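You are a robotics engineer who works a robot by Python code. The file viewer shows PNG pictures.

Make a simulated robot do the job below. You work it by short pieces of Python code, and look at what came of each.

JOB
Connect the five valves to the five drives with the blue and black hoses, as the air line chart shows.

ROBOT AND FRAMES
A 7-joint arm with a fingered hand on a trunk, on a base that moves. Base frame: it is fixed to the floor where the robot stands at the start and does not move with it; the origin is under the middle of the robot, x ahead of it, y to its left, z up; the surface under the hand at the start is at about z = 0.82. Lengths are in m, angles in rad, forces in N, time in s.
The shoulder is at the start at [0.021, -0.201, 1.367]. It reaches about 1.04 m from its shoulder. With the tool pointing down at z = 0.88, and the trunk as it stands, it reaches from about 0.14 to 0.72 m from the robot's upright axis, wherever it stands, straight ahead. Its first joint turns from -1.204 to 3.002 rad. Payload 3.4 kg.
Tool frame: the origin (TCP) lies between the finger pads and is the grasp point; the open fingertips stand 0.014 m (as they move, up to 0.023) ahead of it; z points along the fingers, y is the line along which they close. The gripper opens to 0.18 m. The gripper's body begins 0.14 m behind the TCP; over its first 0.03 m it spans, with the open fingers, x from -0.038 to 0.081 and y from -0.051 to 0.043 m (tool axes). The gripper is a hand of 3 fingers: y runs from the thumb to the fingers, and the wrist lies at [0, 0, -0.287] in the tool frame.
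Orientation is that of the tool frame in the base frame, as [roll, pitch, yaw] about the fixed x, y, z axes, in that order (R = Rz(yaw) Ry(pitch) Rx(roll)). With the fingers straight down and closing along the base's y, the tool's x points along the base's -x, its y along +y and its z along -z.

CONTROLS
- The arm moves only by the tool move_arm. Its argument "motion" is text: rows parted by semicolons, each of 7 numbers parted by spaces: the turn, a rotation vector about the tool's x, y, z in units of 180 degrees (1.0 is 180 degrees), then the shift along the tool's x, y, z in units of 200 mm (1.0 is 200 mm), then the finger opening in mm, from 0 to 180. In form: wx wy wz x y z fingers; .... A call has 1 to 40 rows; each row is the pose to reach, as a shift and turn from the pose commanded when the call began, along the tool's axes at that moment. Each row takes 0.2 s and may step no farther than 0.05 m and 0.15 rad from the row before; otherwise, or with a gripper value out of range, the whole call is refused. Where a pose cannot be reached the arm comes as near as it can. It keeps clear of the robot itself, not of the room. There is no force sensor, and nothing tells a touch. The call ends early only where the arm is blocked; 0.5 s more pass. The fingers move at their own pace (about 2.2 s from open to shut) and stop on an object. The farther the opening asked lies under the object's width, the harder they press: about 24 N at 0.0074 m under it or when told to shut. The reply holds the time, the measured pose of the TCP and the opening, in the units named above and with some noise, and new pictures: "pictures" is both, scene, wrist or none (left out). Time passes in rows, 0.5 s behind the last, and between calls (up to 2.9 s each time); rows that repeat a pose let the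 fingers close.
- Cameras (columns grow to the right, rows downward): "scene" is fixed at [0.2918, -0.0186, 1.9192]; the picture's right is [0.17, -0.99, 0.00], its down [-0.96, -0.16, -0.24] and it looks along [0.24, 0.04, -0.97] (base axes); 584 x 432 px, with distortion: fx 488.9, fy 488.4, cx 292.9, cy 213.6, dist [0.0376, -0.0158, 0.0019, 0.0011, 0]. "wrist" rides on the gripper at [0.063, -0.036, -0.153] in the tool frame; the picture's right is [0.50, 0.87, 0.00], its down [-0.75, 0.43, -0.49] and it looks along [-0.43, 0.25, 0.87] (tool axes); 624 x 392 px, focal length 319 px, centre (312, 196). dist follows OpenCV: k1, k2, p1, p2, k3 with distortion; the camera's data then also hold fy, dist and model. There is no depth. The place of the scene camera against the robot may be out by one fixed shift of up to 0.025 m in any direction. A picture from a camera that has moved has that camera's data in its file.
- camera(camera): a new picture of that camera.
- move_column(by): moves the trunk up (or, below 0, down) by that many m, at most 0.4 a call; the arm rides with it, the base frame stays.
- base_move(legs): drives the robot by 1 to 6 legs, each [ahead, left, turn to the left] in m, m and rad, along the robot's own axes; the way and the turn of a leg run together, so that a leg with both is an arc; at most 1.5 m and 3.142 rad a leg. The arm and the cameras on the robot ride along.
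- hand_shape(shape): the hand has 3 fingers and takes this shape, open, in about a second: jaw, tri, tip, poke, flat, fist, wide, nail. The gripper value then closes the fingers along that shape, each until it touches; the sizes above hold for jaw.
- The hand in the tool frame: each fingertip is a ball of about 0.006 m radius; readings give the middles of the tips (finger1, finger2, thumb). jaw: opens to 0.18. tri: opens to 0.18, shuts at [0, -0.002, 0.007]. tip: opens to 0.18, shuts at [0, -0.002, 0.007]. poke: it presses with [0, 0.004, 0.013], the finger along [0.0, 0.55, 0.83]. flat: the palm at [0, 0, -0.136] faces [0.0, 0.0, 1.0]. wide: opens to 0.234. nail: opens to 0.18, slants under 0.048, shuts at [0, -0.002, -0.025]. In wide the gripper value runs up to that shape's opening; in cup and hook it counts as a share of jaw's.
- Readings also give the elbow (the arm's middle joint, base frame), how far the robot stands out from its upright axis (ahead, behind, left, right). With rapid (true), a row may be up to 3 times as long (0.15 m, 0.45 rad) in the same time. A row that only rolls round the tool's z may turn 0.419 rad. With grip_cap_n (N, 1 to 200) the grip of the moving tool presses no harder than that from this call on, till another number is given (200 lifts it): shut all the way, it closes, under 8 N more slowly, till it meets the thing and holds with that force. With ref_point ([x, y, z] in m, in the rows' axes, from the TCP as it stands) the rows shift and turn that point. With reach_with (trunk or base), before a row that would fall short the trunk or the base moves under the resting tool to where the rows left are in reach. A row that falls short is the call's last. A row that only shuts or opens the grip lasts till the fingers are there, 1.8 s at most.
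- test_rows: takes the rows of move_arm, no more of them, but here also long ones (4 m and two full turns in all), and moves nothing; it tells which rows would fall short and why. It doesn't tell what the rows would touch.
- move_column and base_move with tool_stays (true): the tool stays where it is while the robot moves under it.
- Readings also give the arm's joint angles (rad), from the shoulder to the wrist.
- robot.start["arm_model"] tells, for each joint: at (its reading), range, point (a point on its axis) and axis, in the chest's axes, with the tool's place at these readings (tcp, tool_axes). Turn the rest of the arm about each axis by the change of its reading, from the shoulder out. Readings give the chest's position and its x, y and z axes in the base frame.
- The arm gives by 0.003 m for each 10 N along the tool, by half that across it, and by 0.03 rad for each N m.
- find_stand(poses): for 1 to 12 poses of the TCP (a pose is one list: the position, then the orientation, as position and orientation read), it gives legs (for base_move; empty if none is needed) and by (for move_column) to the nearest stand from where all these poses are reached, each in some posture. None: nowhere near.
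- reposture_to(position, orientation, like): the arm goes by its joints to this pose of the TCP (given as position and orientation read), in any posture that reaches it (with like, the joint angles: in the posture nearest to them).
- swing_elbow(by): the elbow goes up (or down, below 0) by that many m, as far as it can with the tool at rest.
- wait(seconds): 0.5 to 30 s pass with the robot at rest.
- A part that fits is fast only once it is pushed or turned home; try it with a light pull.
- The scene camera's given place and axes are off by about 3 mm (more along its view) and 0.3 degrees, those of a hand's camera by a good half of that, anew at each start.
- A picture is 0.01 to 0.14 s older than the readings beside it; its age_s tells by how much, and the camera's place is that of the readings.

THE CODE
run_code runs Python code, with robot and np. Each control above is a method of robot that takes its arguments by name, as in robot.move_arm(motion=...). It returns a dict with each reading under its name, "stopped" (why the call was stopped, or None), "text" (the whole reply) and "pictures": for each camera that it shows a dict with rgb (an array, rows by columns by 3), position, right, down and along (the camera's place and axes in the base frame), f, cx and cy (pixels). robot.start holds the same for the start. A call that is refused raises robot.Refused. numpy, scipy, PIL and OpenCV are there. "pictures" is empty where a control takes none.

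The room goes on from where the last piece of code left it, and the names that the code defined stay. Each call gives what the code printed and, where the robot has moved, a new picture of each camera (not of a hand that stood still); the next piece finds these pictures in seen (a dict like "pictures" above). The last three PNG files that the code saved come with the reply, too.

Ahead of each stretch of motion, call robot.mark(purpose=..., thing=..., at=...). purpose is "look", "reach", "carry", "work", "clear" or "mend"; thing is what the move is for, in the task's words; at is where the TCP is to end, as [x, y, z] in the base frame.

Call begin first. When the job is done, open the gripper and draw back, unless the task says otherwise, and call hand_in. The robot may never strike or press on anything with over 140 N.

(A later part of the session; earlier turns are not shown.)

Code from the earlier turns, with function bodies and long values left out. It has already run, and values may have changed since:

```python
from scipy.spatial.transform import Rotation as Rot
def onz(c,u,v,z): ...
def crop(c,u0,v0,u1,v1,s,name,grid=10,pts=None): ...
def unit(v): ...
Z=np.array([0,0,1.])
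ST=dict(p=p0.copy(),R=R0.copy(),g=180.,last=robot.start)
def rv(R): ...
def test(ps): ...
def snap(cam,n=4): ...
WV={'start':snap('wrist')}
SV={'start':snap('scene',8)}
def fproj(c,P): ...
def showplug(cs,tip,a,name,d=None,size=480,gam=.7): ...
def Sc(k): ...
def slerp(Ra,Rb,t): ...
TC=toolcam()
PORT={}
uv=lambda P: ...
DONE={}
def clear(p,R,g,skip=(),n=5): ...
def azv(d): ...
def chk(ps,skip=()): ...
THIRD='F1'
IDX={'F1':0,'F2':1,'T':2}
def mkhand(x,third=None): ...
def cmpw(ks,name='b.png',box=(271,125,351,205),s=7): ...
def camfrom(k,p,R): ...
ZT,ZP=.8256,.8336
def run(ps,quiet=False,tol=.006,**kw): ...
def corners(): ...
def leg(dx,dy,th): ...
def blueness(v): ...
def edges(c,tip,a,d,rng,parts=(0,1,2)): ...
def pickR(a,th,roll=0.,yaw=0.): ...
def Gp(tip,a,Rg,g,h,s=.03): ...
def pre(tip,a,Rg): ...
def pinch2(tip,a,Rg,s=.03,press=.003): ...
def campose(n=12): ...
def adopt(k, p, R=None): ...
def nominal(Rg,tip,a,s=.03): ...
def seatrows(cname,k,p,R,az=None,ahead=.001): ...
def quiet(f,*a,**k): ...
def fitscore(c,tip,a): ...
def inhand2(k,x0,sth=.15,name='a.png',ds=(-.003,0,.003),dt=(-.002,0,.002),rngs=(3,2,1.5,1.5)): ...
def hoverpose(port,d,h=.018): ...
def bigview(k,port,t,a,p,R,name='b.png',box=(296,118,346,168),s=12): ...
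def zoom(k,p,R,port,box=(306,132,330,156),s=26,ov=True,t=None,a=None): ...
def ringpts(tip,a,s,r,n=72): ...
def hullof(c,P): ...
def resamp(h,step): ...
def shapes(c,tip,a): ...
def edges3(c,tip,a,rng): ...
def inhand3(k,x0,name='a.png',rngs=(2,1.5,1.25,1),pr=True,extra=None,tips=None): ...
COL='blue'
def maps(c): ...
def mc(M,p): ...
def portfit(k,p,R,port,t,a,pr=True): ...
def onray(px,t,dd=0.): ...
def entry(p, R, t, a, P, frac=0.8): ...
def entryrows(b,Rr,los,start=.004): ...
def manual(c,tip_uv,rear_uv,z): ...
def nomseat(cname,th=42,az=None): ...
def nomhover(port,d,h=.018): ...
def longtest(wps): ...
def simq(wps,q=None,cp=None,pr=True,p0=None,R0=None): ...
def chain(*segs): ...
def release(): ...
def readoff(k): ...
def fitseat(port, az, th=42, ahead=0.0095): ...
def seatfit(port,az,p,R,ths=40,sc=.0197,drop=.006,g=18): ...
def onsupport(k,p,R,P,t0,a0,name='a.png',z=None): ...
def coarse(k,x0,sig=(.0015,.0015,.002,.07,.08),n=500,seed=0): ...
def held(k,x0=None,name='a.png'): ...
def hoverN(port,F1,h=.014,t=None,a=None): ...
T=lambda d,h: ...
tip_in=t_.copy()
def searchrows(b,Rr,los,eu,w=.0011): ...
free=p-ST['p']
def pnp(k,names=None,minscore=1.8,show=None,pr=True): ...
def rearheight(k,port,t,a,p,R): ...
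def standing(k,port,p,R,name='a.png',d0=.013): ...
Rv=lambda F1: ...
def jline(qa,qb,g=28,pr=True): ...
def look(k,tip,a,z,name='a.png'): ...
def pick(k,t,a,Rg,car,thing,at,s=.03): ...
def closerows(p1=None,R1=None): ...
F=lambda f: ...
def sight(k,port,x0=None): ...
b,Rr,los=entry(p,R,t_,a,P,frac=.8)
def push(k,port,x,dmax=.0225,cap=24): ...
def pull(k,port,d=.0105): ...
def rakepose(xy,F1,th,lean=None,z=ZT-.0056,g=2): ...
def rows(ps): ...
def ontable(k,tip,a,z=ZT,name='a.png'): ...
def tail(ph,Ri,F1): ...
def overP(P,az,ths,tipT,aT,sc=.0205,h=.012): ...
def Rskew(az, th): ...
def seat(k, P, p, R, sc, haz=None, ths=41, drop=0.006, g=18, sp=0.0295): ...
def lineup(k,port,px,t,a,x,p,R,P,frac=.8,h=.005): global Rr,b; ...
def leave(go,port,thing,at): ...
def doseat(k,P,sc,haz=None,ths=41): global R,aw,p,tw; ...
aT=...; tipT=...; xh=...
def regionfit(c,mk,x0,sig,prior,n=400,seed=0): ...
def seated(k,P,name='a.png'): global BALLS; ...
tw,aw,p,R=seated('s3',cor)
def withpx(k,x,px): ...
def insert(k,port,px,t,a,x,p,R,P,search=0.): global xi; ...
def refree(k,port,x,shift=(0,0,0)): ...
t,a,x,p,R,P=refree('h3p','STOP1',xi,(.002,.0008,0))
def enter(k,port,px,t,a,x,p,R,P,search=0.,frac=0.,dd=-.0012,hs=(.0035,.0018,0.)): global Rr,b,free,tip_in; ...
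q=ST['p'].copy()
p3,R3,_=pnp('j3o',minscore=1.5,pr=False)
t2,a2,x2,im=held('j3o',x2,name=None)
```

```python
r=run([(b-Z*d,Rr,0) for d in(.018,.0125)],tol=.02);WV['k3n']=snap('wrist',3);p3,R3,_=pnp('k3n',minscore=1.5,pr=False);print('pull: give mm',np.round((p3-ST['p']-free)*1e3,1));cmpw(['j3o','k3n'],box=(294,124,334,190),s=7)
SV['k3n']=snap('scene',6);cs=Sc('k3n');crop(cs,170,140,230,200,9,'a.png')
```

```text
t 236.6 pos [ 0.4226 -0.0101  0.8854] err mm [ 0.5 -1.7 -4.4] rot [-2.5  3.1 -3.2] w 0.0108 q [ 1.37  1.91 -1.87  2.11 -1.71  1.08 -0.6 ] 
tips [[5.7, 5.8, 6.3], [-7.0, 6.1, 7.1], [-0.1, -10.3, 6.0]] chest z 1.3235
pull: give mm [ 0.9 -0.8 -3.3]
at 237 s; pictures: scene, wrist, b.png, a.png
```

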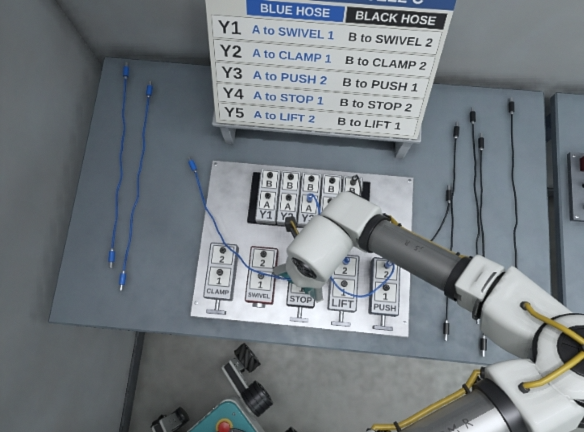

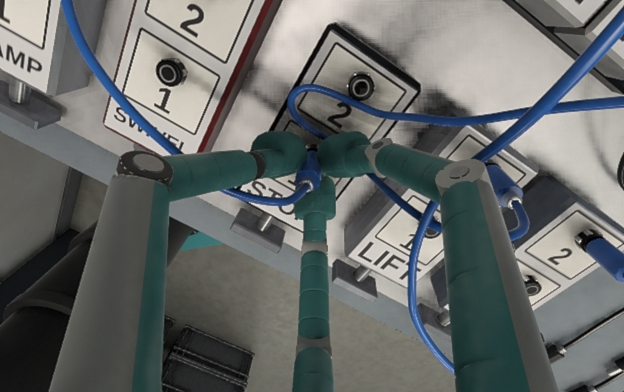

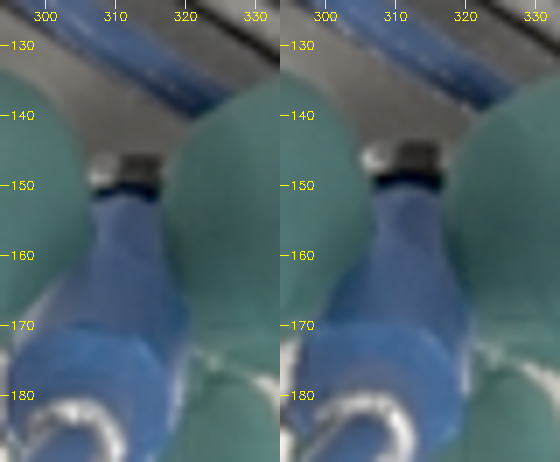

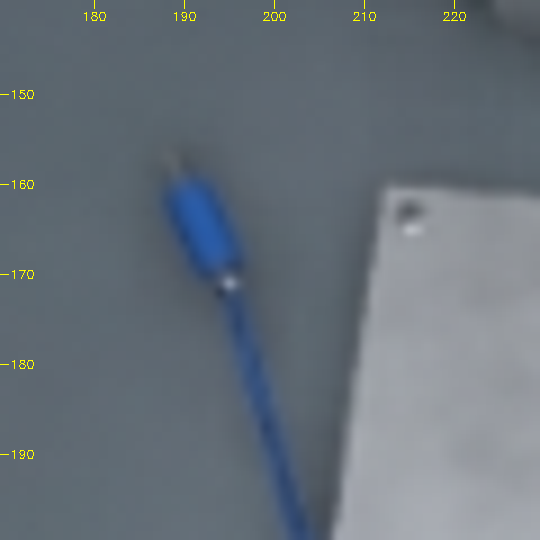

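```python
DONE['STOP1']='blue'
tf,af=manual(cs,(188,156),(195.5,172.5),ZT);showplug([cs],tf,af,'a.png',size=360);azf=np.degrees(np.arctan2(af[1],af[0]));print(tf,uv(tf),azf)
Rg=pickR(af,43,0,-5);pp=pre(tf,af,Rg);print(clear(Gp(tf,af,Rg,22,0),Rg,22,n=3))
p0,R0=ST['p'].copy(),ST['R'].copy()
Wgo=[(p0+Z*.105,R0,28),(np.array([.52,.14,1.0]),slerp(R0,Rg,.5),28),(pp+[-.025,-.015,.06],slerp(R0,Rg,.95),26),(pp,Rg,26)]
go=chain(release(),(Wgo,dict(vmax=.04,wmax=.14)));print(len(go),test(go)[:100],chk(go[7:]));simq(Wgo)
for fit,az in(('Y1A',25),('Y1A',35),('Y1A',45),('Y1B',30),('Y2A',20)):
    pS,RS=fitseat(fit,az,42);ph,Ri=hoverN('Y4A',4)
    W=Wgo+[(pp+Z*.06,Rg,11),(pS+Z*.04,RS,11),(pS-Z*.007,RS,11),(pS+Z*.04,RS,0),(np.array([.59,.03,1.0]),pickR(azv(5),65),0),(ph+Z*.05,Ri,0),(ph-Z*.04,Ri,0)]
    print(fit,az,longtest(W)[:100],clear(pS-Z*.007,RS,21,skip=('valves','f'+fit),n=2),np.round(simq(W[:7],pr=False)[0],2),np.round(simq(W,pr=False)[0],2))
print(clear(ph-Z*.03,Ri,8,skip=('fY4A','valves'),n=3))
```

```text
[0.6675 0.2983 0.8256] [0.6869 0.2506 0.8256] 34.88611771643105
[(-0.8, 'plate', 'F2.0.8'), (2.8, 'table', 'T.0.3'), (59.2, 'vbase', 'F2.2.0')]
18 every row is in reach
fingertips at the last pose, as now bent (base frame): [[0.646, 0.279, 0.856], (13.4, 'plate', 'F2.0.5', 10)
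[ 1.41  2.02 -1.6   2.18 -1.55  1.35 -0.65] err 0.0 elbow [ 0.28 -0.34  1.34]
[ 1.4   1.64 -1.51  2.2  -2.    1.29 -0.62] err 0.0 elbow [ 0.39 -0.25  1.32]
[ 1.24  1.33 -1.63  2.01 -2.64  1.01 -0.61] err 0.0 elbow [ 0.45 -0.16  1.28]
[ 1.15  1.23 -1.66  1.85 -2.8   0.9  -0.54] err 0.0 elbow [ 0.46 -0.13  1.25]
Y1A 25 every row is in reach /11 [(4.3, 'fY2A', 'F2.0.5'), (30.2, 'vbase', 'T.0.0')] [ 1.28  1.7  -1.93  2.25 -2.86  0.88 -0.4 ] [ 1.24  1.59 -1.68  1.35 -1.4   1.32 -1.59]
Y1A 35 every row is in reach /11 [(-1.0, 'fY2A', 'F2.0.5'), (22.5, 'plugY3A', 'F2.1.5')] [ 1.56  1.83 -2.17  2.17 -2.86  0.6  -0.72] [ 1.36  1.59 -1.8   1.35 -1.4   1.32 -1.59]
Y1A 45 every row is in reach /11 [(-3.0, 'fY2A', 'F2.0.7'), (9.7, 'plugY3A', 'F2.1.7')] [ 1.47  1.86 -2.08  2.06 -2.75  0.33 -0.99] [ 1.22  1.59 -1.67  1.35 -1.4   1.32 -1.59]
Y1B 30 every row is in reach /11 [(-3.6, 'plugY3A', 'F2.2.0'), (1.4, 'fY1A', 'T.0.7')] [ 1.29  1.71 -1.89  2.07 -2.86  0.64 -0.57] [ 1.19  1.59 -1.64  1.35 -1.4   1.32 -1.59]
Y2A 20 every row is in reach /11 [(7.3, 'fY3A', 'F2.0.5'), (8.5, 'plugY3A', 'F2.0.5')] [ 1.44  1.8  -2.09  2.25 -2.86  0.88 -0.42] [ 1.33  1.59 -1.77  1.35 -1.4   1.32 -1.59]
[(5.5, 'plugY3A', 'T.1.0'), (7.3, 'plugY5A', 'F2.1.0'), (19.1, 'fY4B', 'F1.0.7')]
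at 237 s; pictures: scene, wrist, a.png
```

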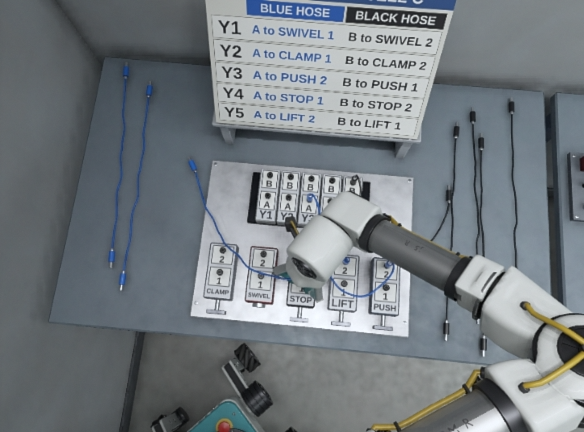

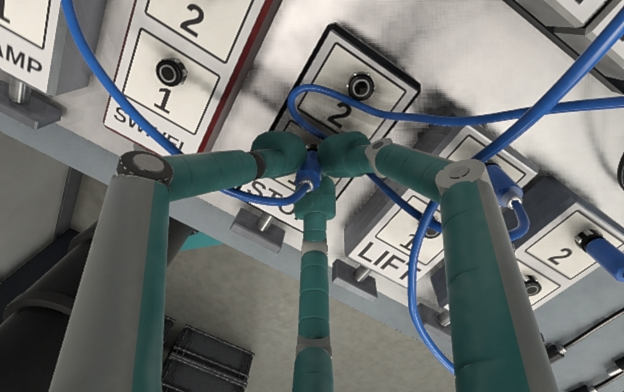

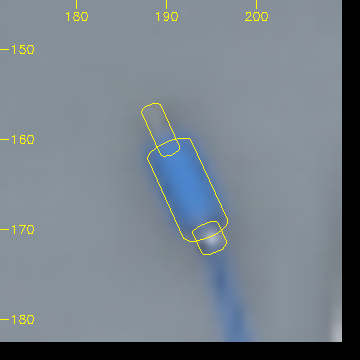

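```python
Rg=pickR(af,45,2,-5);pp=pre(tf,af,Rg);print(clear(Gp(tf,af,Rg,22,0),Rg,22,n=2))
Wgo=[(p0+Z*.105,R0,28),(np.array([.52,.14,1.0]),slerp(R0,Rg,.5),28),(pp+[-.025,-.015,.06],slerp(R0,Rg,.95),26),(pp,Rg,26)]
go=chain(release(),(Wgo,dict(vmax=.04,wmax=.14)));s=test(go);print(s[:30])
if s.startswith('every'):
    leave(go,'STOP1','other plug of the third blue hose',Gp(tf,af,Rg,16,0))
    WV['p3f']=snap('wrist');tf,af=look('p3f',tf,af,ZT);print(np.round(readoff('p3f')*1e3,1))
```

```text
[(1.3, 'plate', 'F2.0.8'), (2.4, 'table', 'T.0.3')]
every row is in reach
fingerti
t 241.5 pos [0.6348 0.276  0.8528] err mm [-1.3 -0.6 -0.9] rot [1.9 1.6 1. ] w 0.0263 q [ 1.27  1.21 -1.78  1.86 -2.74  0.94 -0.56] 
tips [[16.4, 8.9, 7.1], [-16.6, 8.3, 6.6], [-0.6, -18.5, 7.3]] chest z 1.3236
edges [[10, 52, 24]] rms 0.44
plug [0.6691 0.3001 0.8256] [0.821  0.5709 0.    ] moved mm [1.6 1.9] deg -0.1
[-2.2 -0.9 -0.4]
at 242 s; pictures: scene, wrist, a.png
```

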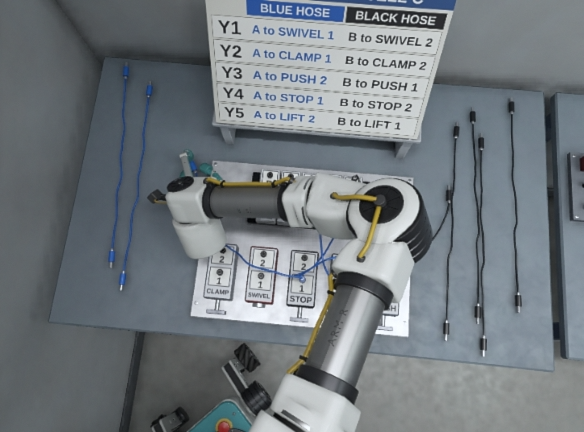

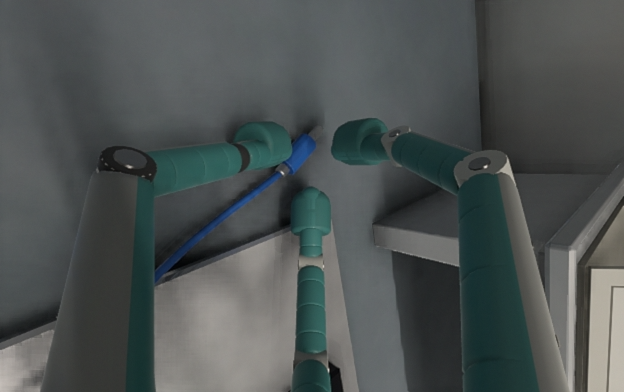

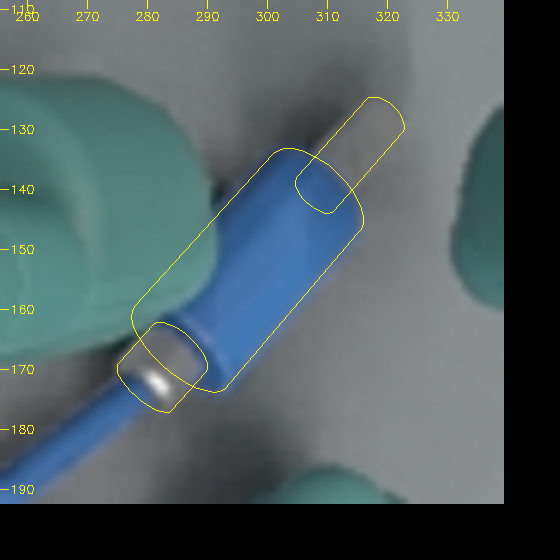

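```python
def doseat(k,P,sc,haz=None,ths=41,sp=.029):
    global tw,aw,p,R
    tp=WV['a'+k]['tips'];s0=np.mean([(tipT-tp[i])@aT for i in range(3) if i!=IDX[THIRD]])
    if not(.025<s0<.033 and abs(np.degrees(xh[4])-ths)<9): print('CHECK before seating');return False
    ps=seat('a'+k,P,p,R,sc,haz,ths,drop=.0072,g=21,sp=sp);s=test(ps);c_=clear(ps[-1][0]+p-ST['p'],*ps[-1][1:],n=3);print(s[:70].split('\n')[0],c_)
    if not s.startswith('every'): return False
    robot.mark(purpose='work',thing='seat the %s plug in the fingers'%COL,at=ps[-1][0].tolist())
    run(ps);WV['s'+k]=snap('wrist');tw,aw,p,R=seated('s'+k,P);return True
Rg=pickR(af,45,2,-6);pS,RS=fitseat('Y1A',24,43)
out=pick('3f',tf,af,Rg,lambda p0:[(p0+Z*.06+[-.004,-.012,0],Rg,11),(pS+[-.005,.05,.045],slerp(Rg,RS,.8),11),(pS+Z*.012,RS,11)],'other plug of the third blue hose',pS,s=.030)
if out: tipT,aT,xh,p,R=out;doseat('3f',PORT['Y1A'],.019,ths=42)
```

```text
18 every row is in reach (13.4, 'fY1A', 'T.0.0', 8)
t 243.2 pos [0.6429 0.2838 0.836 ] err mm [-1.4  0.5  2.8] rot [ 4.2 -1.  -3.4] w 0.0156 q [ 1.23  1.16 -1.77  1.79 -2.76  0.92 -0.52] 
tips [[6.6, 3.9, 4.7], [-10.8, 6.9, 6.7], [0.0, -10.9, 5.4]] chest z 1.3226
score 50.0 edges [[0, 38, 26]] rms 0.36
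centre [-5.2 -2.1  7.7] tip [12.9  6.4 25.8] a [0.6701 0.3159 0.6717] theta 47.7 ball dist [11.1, 10.5, 10.5] s [19.2, 28.6, 27.8] pinch above axis 1.1
t 246.7 pos [0.5814 0.0889 0.9059] err mm [ 0.7 -0.5 -0.1] rot [-5.   5.5 -2.1] w 0.0135 q [ 1.39  1.75 -1.96  2.27 -2.88  0.9  -0.52] 
tips [[6.3, 2.6, 5.2], [-11.5, 5.8, 7.0], [-0.3, -11.7, 6.8]] chest z 1.3237
score 46.0 edges [[0, 37, 27]] rms 0.4
centre [-6. -3.  9.] tip [11.1  7.4 27.1] a [0.6332 0.386  0.6709] theta 47.9 ball dist [11.9, 10.5, 10.5] s [19.6, 28.4, 28.2] pinch above axis 1.6
rings ['Y2B', 'Y3B', 'Y4A', 'SWIVEL2'] res 0.5 vs cmd [-0.3 -2.  -0.2] [-3.8  5.7 -0.8]
hand az 23.9 plug [0.92 0.39 0.11] pinch s 28.3 back -0.3
every row is in reach [(1.0, 'valves', 'F2.0.0'), (3.7, 'fY1A', 'T.0.0'), (5.4, 'fY2A', 'F2.0.5')]
t 248.3 pos [0.5815 0.0904 0.8894] err mm [ 0.8 -1.5  1.4] rot [-2.9  8.1  5.4] w 0.0205 q [ 2.12  1.96 -2.57  2.23 -2.87  0.88 -0.83] 
tips [[11.1, 6.3, 5.6], [-14.1, 7.7, 7.1], [0.0, -14.7, 6.3]] chest z 1.3248
rings ['Y2A', 'Y2B', 'Y3B', 'Y4A', 'SWIVEL2'] res 0.5 vs cmd [-0.9 -2.3  1.5] [-2.3  8.6  6.1]
score 41.6 az 20.8 hand az 24.4 pitch -0.4 support s,left [21.7  0.2] balls s,left,up [[19.6, 0.9, 11.1], [31.7, -13.6, -5.7], [33.2, 12.8, -4.4]]
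at 248 s; pictures: scene, wrist, b.png, a.png
```

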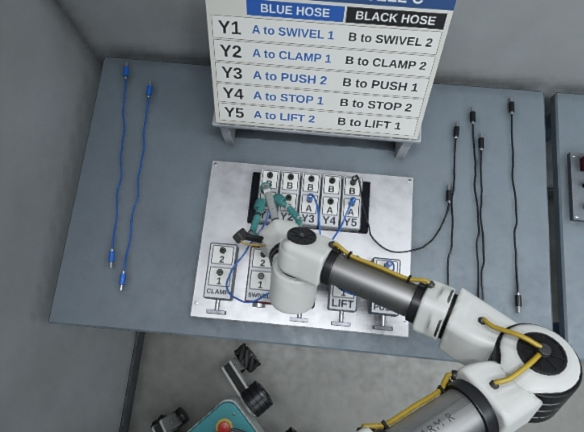

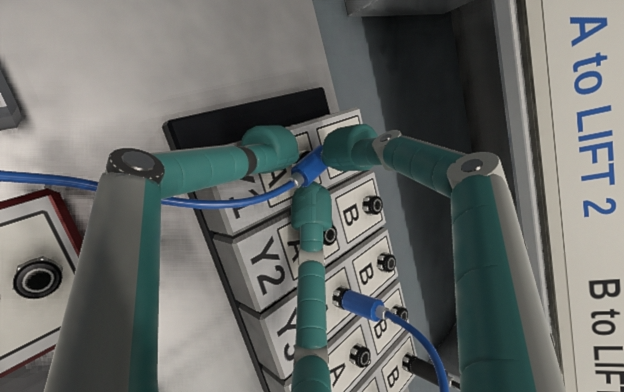

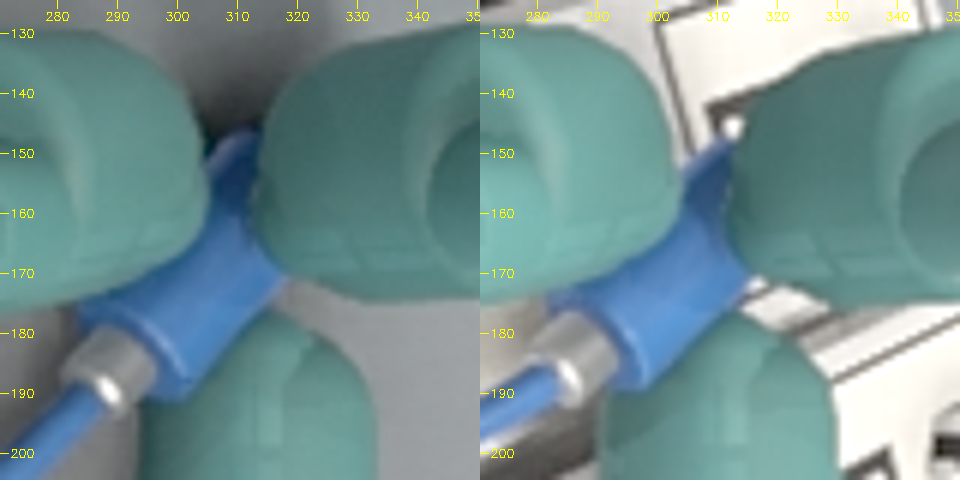

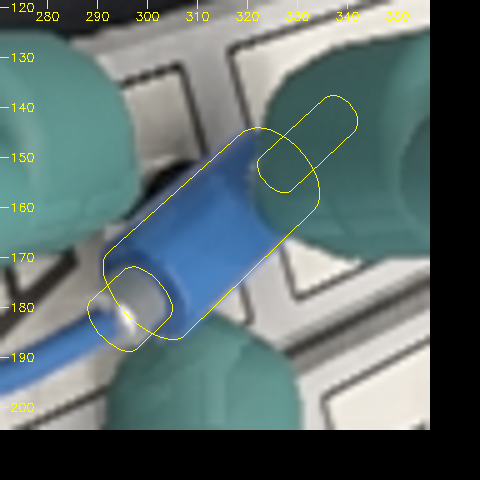

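```python
p0=ST['p'].copy();R0=ST['R'].copy();pv=p0+R0@np.array([0.012,0.007,0.007])
XH=np.r_[.001,0,.007,.0,np.radians(13)];tN,aN=mkhand(XH);ph,Ri=hoverN('Y4A',4,.014);ph=ph-np.array([-.0008,-.0012,.0003])
for dy,dth in((-7,0),(-7,1.5),(-5,1),(-4,2),(0,0)):
    dR=Rot.from_euler('z',dy,degrees=True).as_matrix()@Rot.from_rotvec(np.cross(Z,azv(24))*np.radians(dth)).as_matrix();R1=dR@R0;p1=pv+dR@(p0-pv)-Z*.0006
    cl=closerows(p1,R1);cl[0]=(p1,R1,21)
    ps=chain(cl,([(p1+Z*.05,slerp(R1,pickR(azv(10),62),.6),0),(np.array([.59,.03,1.0]),pickR(azv(5),72),0),(ph+[0,0.004,.07],Ri,0),(ph+Z*.03,Ri,0),(ph,Ri,0)],dict(vmax=.035,wmax=.12)))
    s=test(ps);print(dy,dth,len(ps),s[:100].split('\n')[0],chk(ps[6:]))
    if s.startswith('every'): break
crop(Sc('k3n'),280,160,400,300,8,'a.png')
```

```text
-7 0 18 would fall short: row 1, 2, 3, 4, 5 (row 1: joint 3, 5 at its end (1 is at the shoulder); short by 0 (24.1, 'plugY3A', 'T.0.5', 11)
-7 1.5 18 would fall short: row 1, 2, 3 (row 1: joint 3, 5 at its end (1 is at the shoulder); short by 0.003 m (24.1, 'plugY3A', 'T.0.5', 11)
-5 1 18 would fall short: row 1, 2, 3 (row 1: joint 3, 5 at its end (1 is at the shoulder); short by 0.003 m (24.1, 'plugY3A', 'T.0.5', 11)
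-4 2 18 every row is in reach (24.1, 'plugY3A', 'T.0.5', 11)
at 248 s; pictures: scene, wrist, a.png
```

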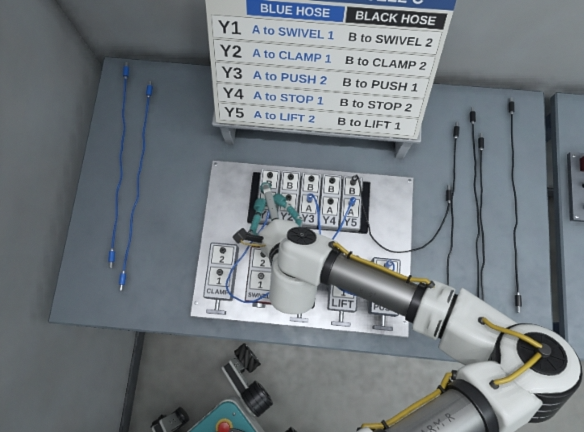

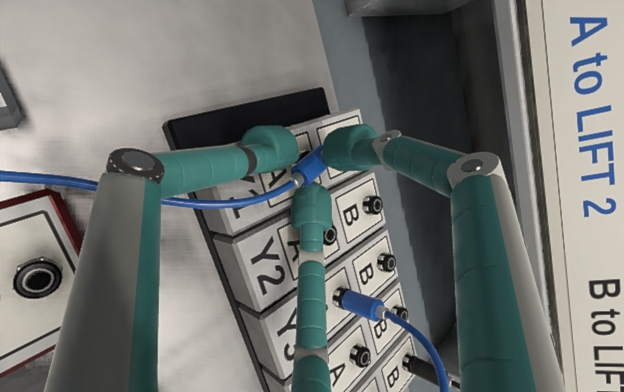

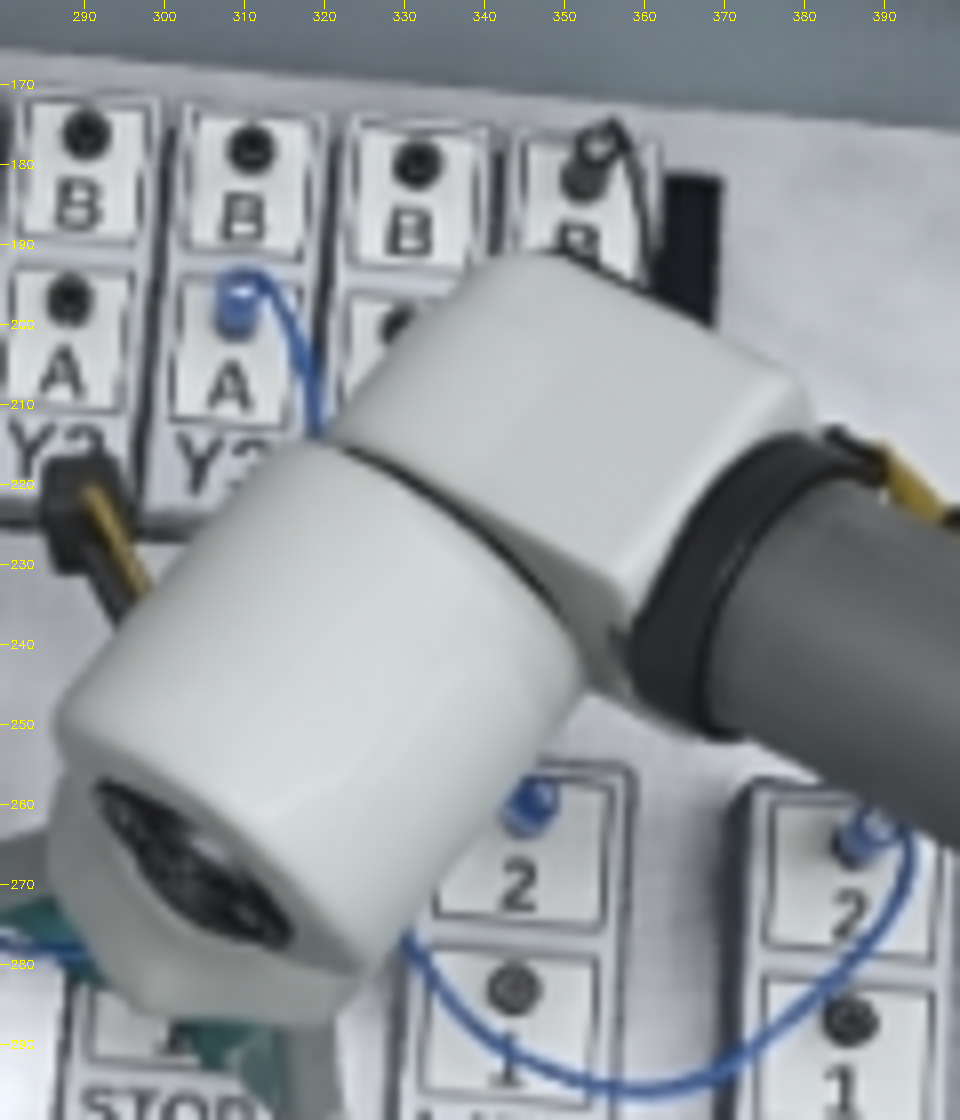

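```python
robot.mark(purpose='carry',thing='other plug of the third blue hose',at=ph.tolist())
r=run(ps,grip_cap_n=12);t,a,x,p,R,P=sight('h3f','Y4A')
```

```text
t 253.7 pos [ 0.6014 -0.0438  0.9266] err mm [ 0.5 -1.   0.5] rot [-2.7  1.7  3.5] w 0.0144 q [ 1.74  1.64 -2.03  1.37 -1.42  1.48 -1.61] 
tips [[9.1, 4.6, 5.8], [-9.2, 4.2, 5.8], [0.3, -10.1, 5.4]] chest z 1.3198
h3f n [0, 34, 25, 18] res [0.25, -0.18, 0.2] rms 0.62 tip [ 2.9  5.2 34.4] a [0.085 0.159 0.984] th 8.9 ball [9.5, 10.2, 10.5] s [27.7, 29.3, 31.2]
score 33.0 tip px [320.6 148.4]
rings ['Y3B', 'Y4A', 'Y4B', 'SWIVEL1', 'SWIVEL2', 'STOP2'] res 0.2 vs cmd [ 0.3 -2.   0.7] [-3.4  2.5  4.7]
ring points 29 port shift mm [-0.16 -0.12]
tip-port [-0.6 -4.6 13.8] axis [-0.067 -0.104 -0.992] port px [322.2 132.3]
at 254 s; pictures: scene, wrist, a.png
```

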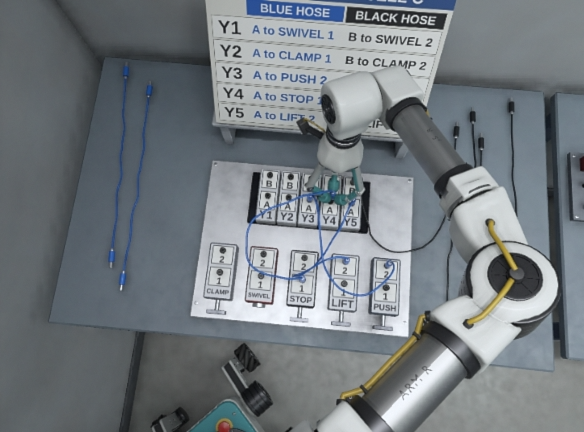

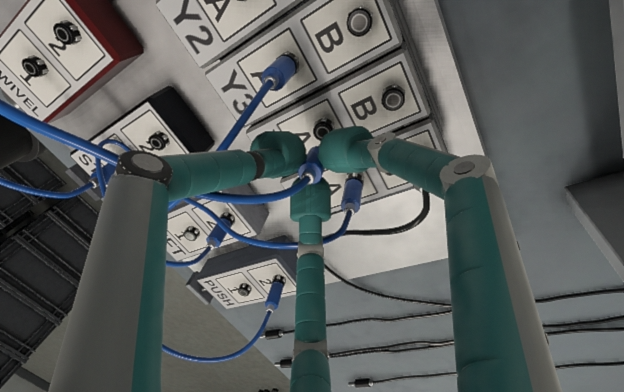

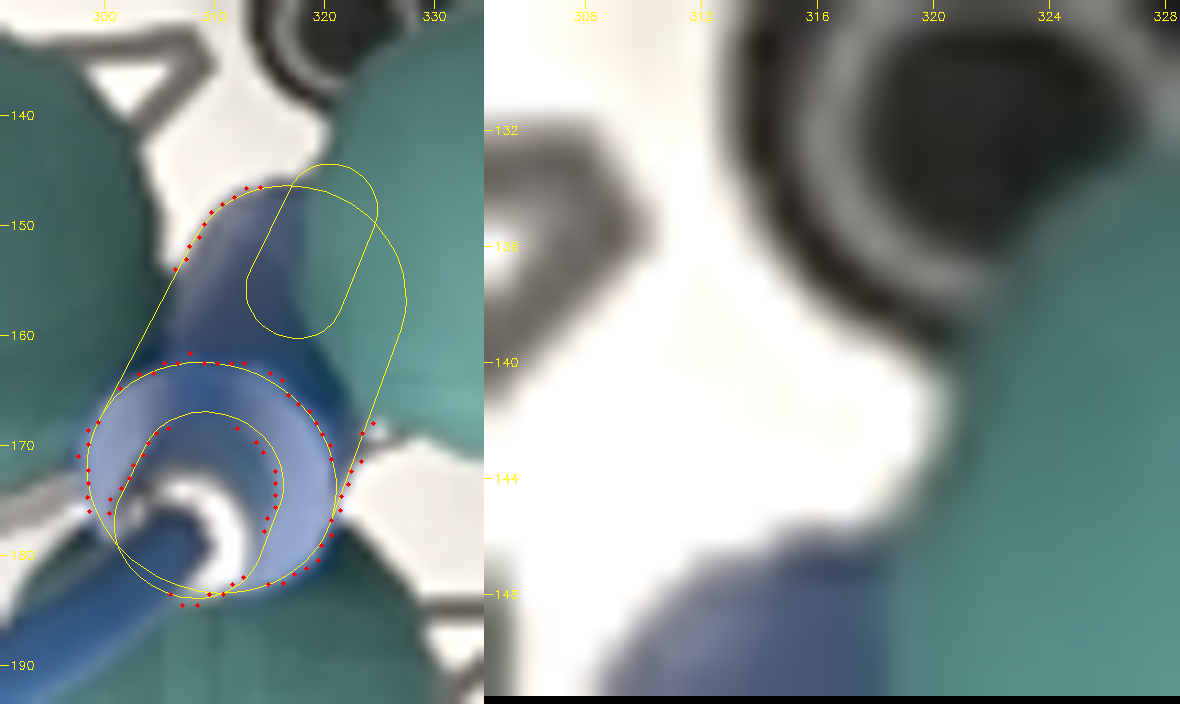

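```python
t_=onray((320.9,148.6),t,-.0012)
for frac in(.5,.8):
    dR=Rot.from_rotvec(np.cross(R@a,-Z)*frac).as_matrix()
    for yw in(-15,-10,-5,0,5):
        Rn=Rot.from_euler('z',yw,degrees=True).as_matrix()@dR@R;pf=PORT['Y4A']-Z*.016-Rn@t_;print(frac,yw,clear(pf,Rn,8,skip=('fY4A','valves'),n=2),clear(pf+Z*.002,Rn,22,skip=('fY4A','valves'),n=1))
```

```text
0.5 -15 [(2.0, 'plugY3A', 'T.1.0'), (13.8, 'plugY5A', 'F2.1.0')] [(0.5, 'plugY3A', 'T.0.8')]
0.5 -10 [(2.7, 'plugY3A', 'T.1.0'), (10.8, 'plugY5A', 'F2.1.0')] [(1.7, 'plugY3A', 'T.0.8')]
0.5 -5 [(4.3, 'plugY3A', 'T.1.0'), (8.0, 'plugY5A', 'F2.1.0')] [(3.8, 'plugY3A', 'T.0.8')]
0.5 0 [(5.2, 'plugY5A', 'F2.1.0'), (6.6, 'plugY3A', 'T.1.0')] [(5.4, 'plugY5A', 'F2.0.8')]
0.5 5 [(2.8, 'plugY5A', 'F2.1.0'), (9.1, 'plugY3A', 'T.1.0')] [(2.5, 'plugY5A', 'F2.0.8')]
0.8 -15 [(3.4, 'plugY3A', 'T.1.0'), (14.1, 'plugY5A', 'F2.1.0')] [(2.0, 'plugY3A', 'T.0.8')]
0.8 -10 [(4.6, 'plugY3A', 'T.1.0'), (10.9, 'plugY5A', 'F2.1.0')] [(3.6, 'plugY3A', 'T.0.8')]
0.8 -5 [(6.4, 'plugY3A', 'T.1.0'), (7.8, 'plugY5A', 'F2.1.0')] [(5.9, 'plugY3A', 'T.0.8')]
0.8 0 [(4.7, 'plugY5A', 'F2.1.0'), (8.7, 'plugY3A', 'T.1.0')] [(5.2, 'plugY5A', 'F2.0.8')]
0.8 5 [(1.8, 'plugY5A', 'F2.1.0'), (11.2, 'plugY3A', 'T.0.8')] [(1.9, 'plugY5A', 'F2.0.8')]
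at 254 s; pictures: none, as the robot has not moved
```

```python
def lineup(k,port,px,t,a,x,p,R,P,frac=.8,h=.005,yaw=0.):
    global b,Rr
    t_=onray(px,t,-.0012);dR=Rot.from_euler('z',yaw,degrees=True).as_matrix()@Rot.from_rotvec(np.cross(R@a,-Z)*frac).as_matrix();Rn=dR@R;los=Rn@unit(t_-TC['position']);los=los/-los[2]
    b=ST['p']+(P-Rn@t_-p);Rr=dR@ST['R'];n=max(2,int(np.ceil(np.linalg.norm(rv(ST['R'].T@Rr))/.1)));q=b-los*h
    ps=[(ST['p']+(q-ST['p'])*f+Z*.001*(f<1),slerp(ST['R'],Rr,f),0) for f in np.arange(1,n+1)/n];s=test(chain(ps,[(b-Z*.023,Rr,0)]))
    if not s.startswith('every'): print(s[:200]);return t,a,x,p,R,P
    robot.mark(purpose='work',thing='push the %s plug into %s'%(COL,port),at=(b-Z*.016).tolist())
    run(ps);return sight(k,port,x)
t,a,x,p,R,P=lineup('h3g','Y4A',(320.9,148.6),t,a,x,p,R,P,yaw=-4)
```

```text
t 254.8 pos [ 0.6014 -0.0399  0.9167] err mm [ 0.5 -0.1  0.2] rot [-3.8  1.6  0.6] w 0.0144 q [ 1.74  1.71 -2.04  1.42 -1.4   1.37 -1.57] 
tips [[9.1, 4.6, 5.8], [-9.2, 4.2, 5.8], [0.3, -10.1, 5.4]] chest z 1.3198
h3g n [4, 31, 32, 18] res [0.27, 0.14, -0.27, 0.3] rms 0.69 tip [ 3.6  4.9 35.2] a [0.111 0.144 0.983] th 9.7 ball [9.6, 10.2, 10.5] s [28.3, 30.4, 31.8]
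score 34.7 tip px [320.8 146.7]
rings ['Y2A', 'Y3B', 'Y4B', 'SWIVEL1', 'SWIVEL2'] res 0.4 vs cmd [-0.8 -1.3  0.3] [-4.   3.1  2.5]
ring points 0
tip-port [0.3 2.7 2.7] axis [-0.001  0.005 -1.   ] port px [323.  148.9]
at 255 s; pictures: scene, wrist, a.png
```

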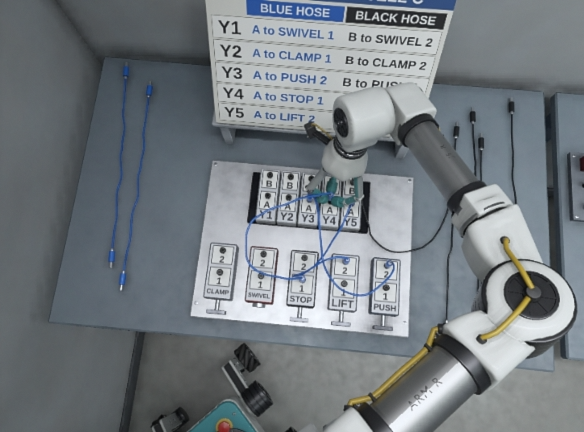

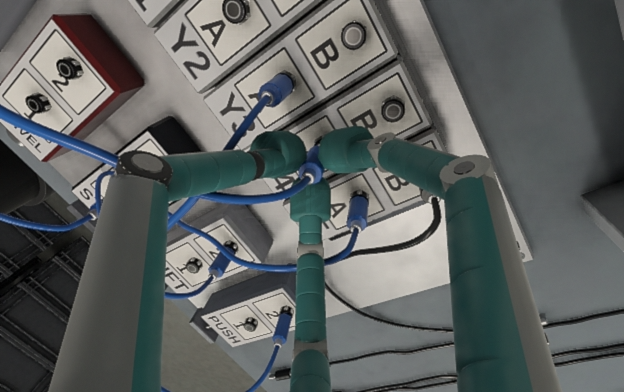

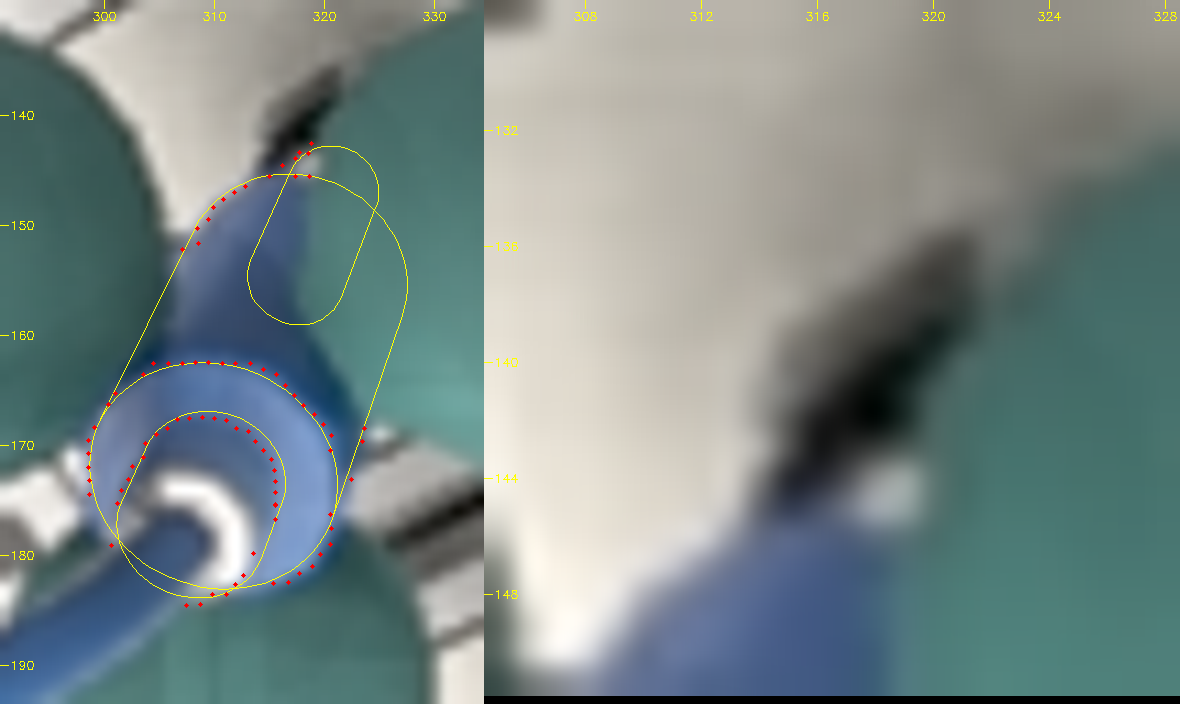

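```python
P=PORT['Y4A']+[-.00016,-.00012,0]
ok=insert('3f','Y4A',(320.9,147.4),t,a,x,p,R,P,search=.0007)
```

```text
t 256.9 pos [ 0.6007 -0.0412  0.9078] err mm [0.5 1.3 0.3] rot [-3.8  1.6  0.6] w 0.013 q [ 1.72  1.71 -2.05  1.42 -1.39  1.34 -1.58] 
tips [[9.1, 4.6, 5.8], [-9.2, 4.2, 5.8], [0.3, -10.1, 5.4]] chest z 1.3191
i3f n [0, 28, 32, 17] res [0.15, -0.22, 0.24] rms 0.63 tip [ 3.5  5.4 35.1] a [0.11  0.162 0.981] th 10.2 ball [9.6, 10.1, 10.5] s [28.2, 30.3, 32.0]
score 32.8 tip px [321.5 147.3]
give mm [-0.2  0.6  0.8] plug moved in hand [-0.1  0.6 -0.1] tip-port [-0.2  0.2 -5.5]
i3f rear disc px [309.7 172.9] depth of pin mm 5.1 miss 0.8
t 258.3 pos [ 0.6053 -0.0371  0.895 ] err mm [5.1 5.4 5. ] rot [ 4.3 -9.9  1.5] w 0.0118 q [ 1.7   1.69 -2.07  1.4  -1.36  1.28 -1.6 ] 
tips [[-4.3, 12.9, 3.3], [-7.1, -10.1, 3.6], [-0.1, -2.3, 1.6]] chest z 1.32
j3f n [19, 13, 0, 0] res [0.08, 0.09] rms 1.03 tip [ 4.7  7.  59.5] a [0.29  0.082 0.954] th 17.0 ball [13.1, 13.3, 13.0] s [55.7, 58.1, 57.4]
score 3.9 tip px [323.4 134.1]
give mm [5.  4.8 4.2] tip-port [  3.1   5.9 -43.9]
j3f rear disc px [311.8 165.1] depth of pin mm 41.9 miss 1.3
pull: give mm [ 4.6  3.4 -5.4]
at 259 s; pictures: scene, wrist, a.png, b.png
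```

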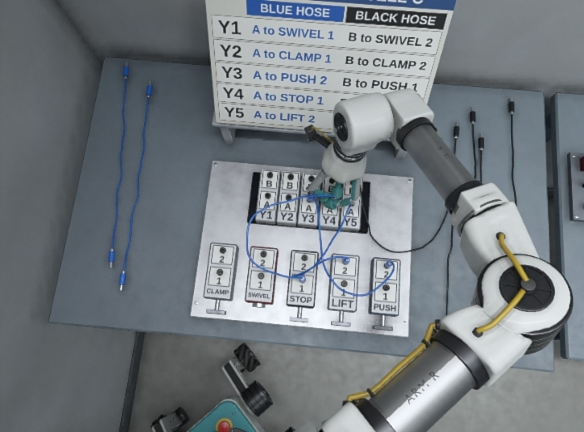

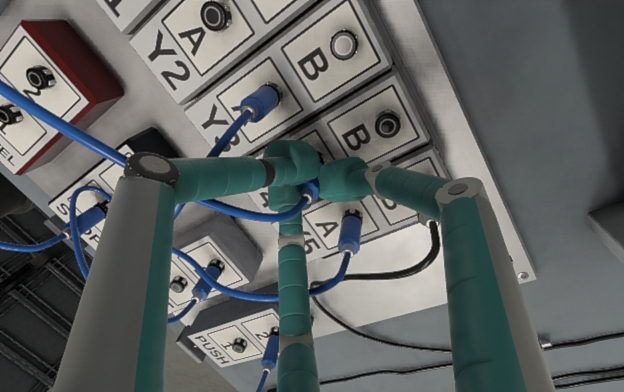

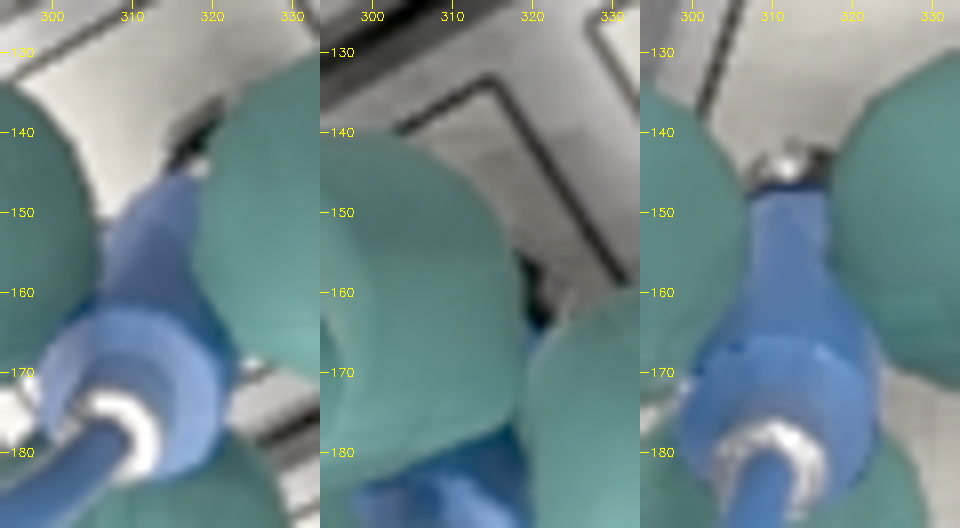

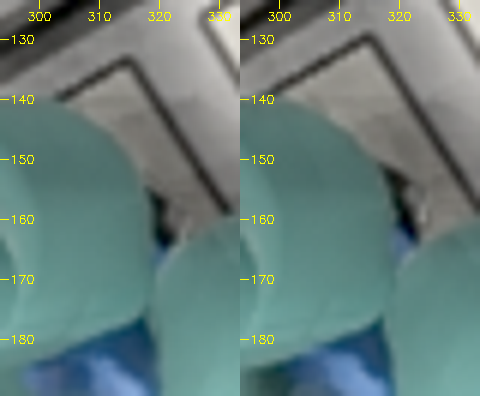

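```python
def standing(k,port,name='a.png'):
    p,R,_=pnp(k,minscore=1.5);c=camfrom(k,p,R);P=PORT[port]
    def mk(x): a=unit([x[1],x[2],-1]);return P+a*x[0]+[x[3],x[4],0],a
    x,s=max((regionfit(c,mk,np.array([.012,0,0,0,0.]),(.002,.01,.01,.0002,.0002),lambda x:np.r_[x[1:3]/.015,x[3:]/.0002],seed=i) for i in range(2)),key=lambda e:e[1])
    print(k,port,'depth mm',round(x[0]*1e3,1),'tilt',np.round(x[1:3],3),'score',round(s,1))
    if name: showplug([c],*mk(x),name,size=480)
    return x[0]
r=run([(b-Z*.014,Rr,12),(b-Z*.014,Rr,23),(b-Z*.014,Rr,23)],tol=.02);WV['r3f']=snap('wrist',6);standing('r3f','Y4A');standing('r5','Y5A',None);standing('r3f','Y3A',None);cmpw(['r3f','r5'],box=(290,124,344,196),s=8)
```

```text
t 260.3 pos [ 0.6002 -0.0433  0.8982] err mm [ 0.  -0.8 -0.3] rot [ 2.   1.6 -0.9] w 0.0217 q [ 1.7   1.7  -2.06  1.41 -1.37  1.31 -1.59] 
tips [[15.3, 9.0, 7.5], [-15.4, 8.3, 6.9], [0.3, -18.0, 7.2]] chest z 1.3191
rings ['Y3B', 'Y4B', 'SWIVEL2'] res 0.3 vs cmd [-1.6 -1.2 -0.6] [1.2 2.6 2.4]
r3f Y4A depth mm 9.1 tilt [-0.014  0.005] score 41.7
rings ['Y3B', 'Y4A'] res 0.1 vs cmd [-1.1 -0.9 -1.4] [1.2 1.7 0.8]
r5 Y5A depth mm 14.7 tilt [-0.013  0.007] score 42.5
rings ['Y3B', 'Y4B', 'SWIVEL2'] res 0.3 vs cmd [-1.6 -1.2 -0.6] [1.2 2.6 2.4]
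r3f Y3A depth mm 13.5 tilt [0.027 0.009] score 53.4
at 260 s; pictures: scene, wrist, a.png, b.png
```

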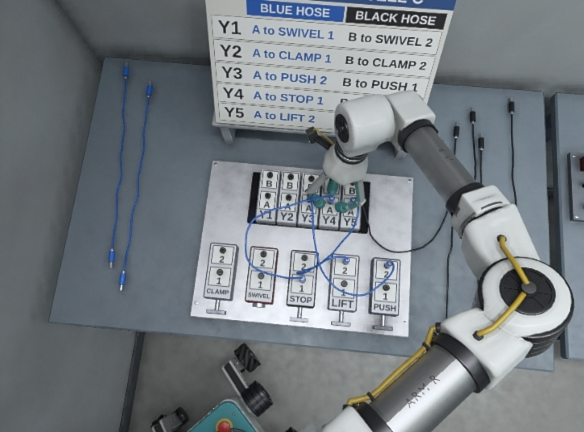

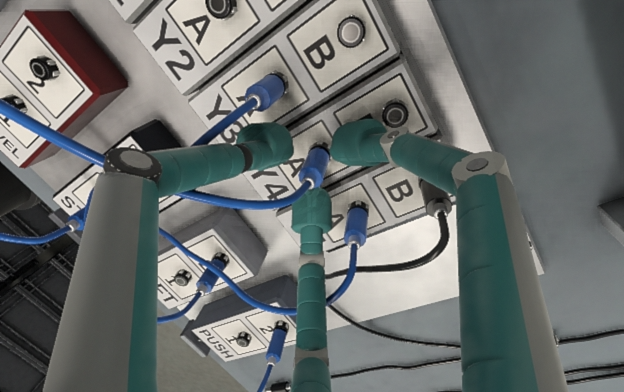

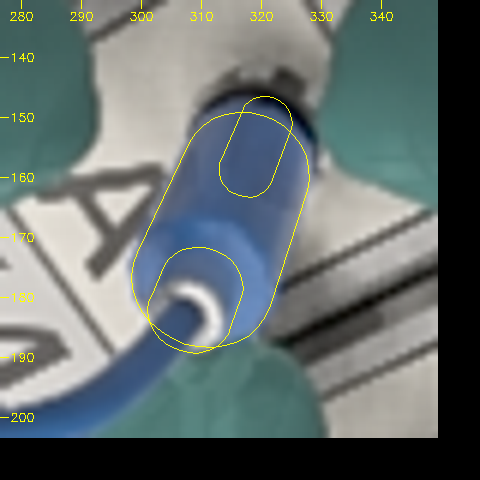

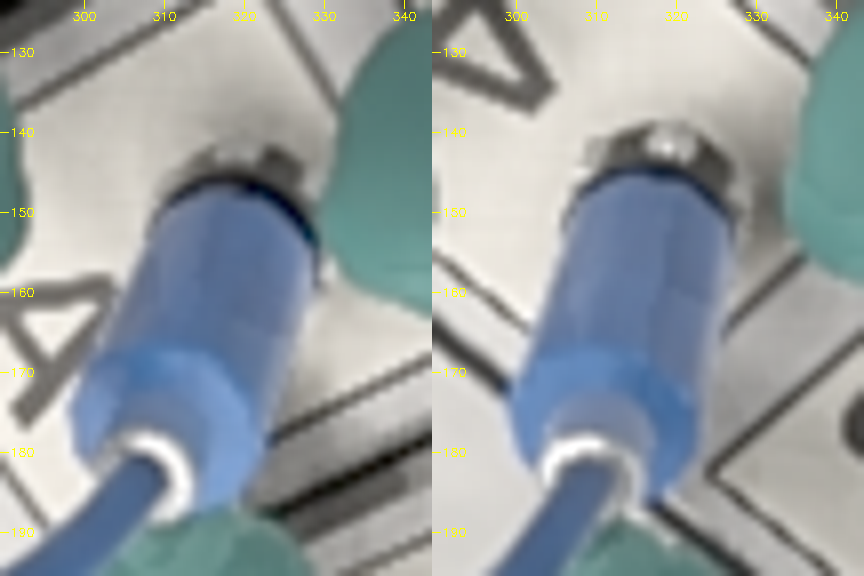

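```python
robot.mark(purpose='mend',thing='push the blue plug fully into Y4 A',at=(b-Z*.019).tolist())
p3,R3,_=pnp('r3f',minscore=1.5,pr=False);ax=p3+R3@np.array([0,0,.006]);sh=(PORT['Y4A']-ax)*[1,1,0];print('centre',np.round(sh*1e3,1),'tips above port',round((ax[2]-PORT['Y4A'][2])*1e3,1))
q=ST['p']+sh-Z*(ax[2]-PORT['Y4A'][2]-.0125)
r=run([(q,Rr,23),(q,Rr,0),(q-Z*.004,Rr,0),(q-Z*.008,Rr,0),(q-Z*.0105,Rr,0)],tol=.02,grip_cap_n=22);WV['j3g']=snap('wrist',4);p3,R3,_=pnp('j3g',minscore=1.5);cmpw(['r3f','j3g','j3o'],box=(294,124,334,190),s=8)
```

```text
centre [ 1.8 -0.3 -0. ] tips above port 13.6
t 262.6 pos [ 0.6029 -0.042   0.8945] err mm [0.9 0.8 7.6] rot [ 2.2 -0.6  2.2] w 0.0063 q [ 1.68  1.68 -2.07  1.39 -1.35  1.28 -1.61] 
tips [[6.4, 3.9, 5.8], [-11.2, 5.5, 7.2], [0.1, -6.9, 6.6]] chest z 1.3198
rings ['Y2A', 'Y3B', 'Y4B', 'SWIVEL2'] res 0.4 vs cmd [-0.4  0.5  7. ] [ 2.1 -0.   2.5]
at 263 s; pictures: scene, wrist, b.png
```

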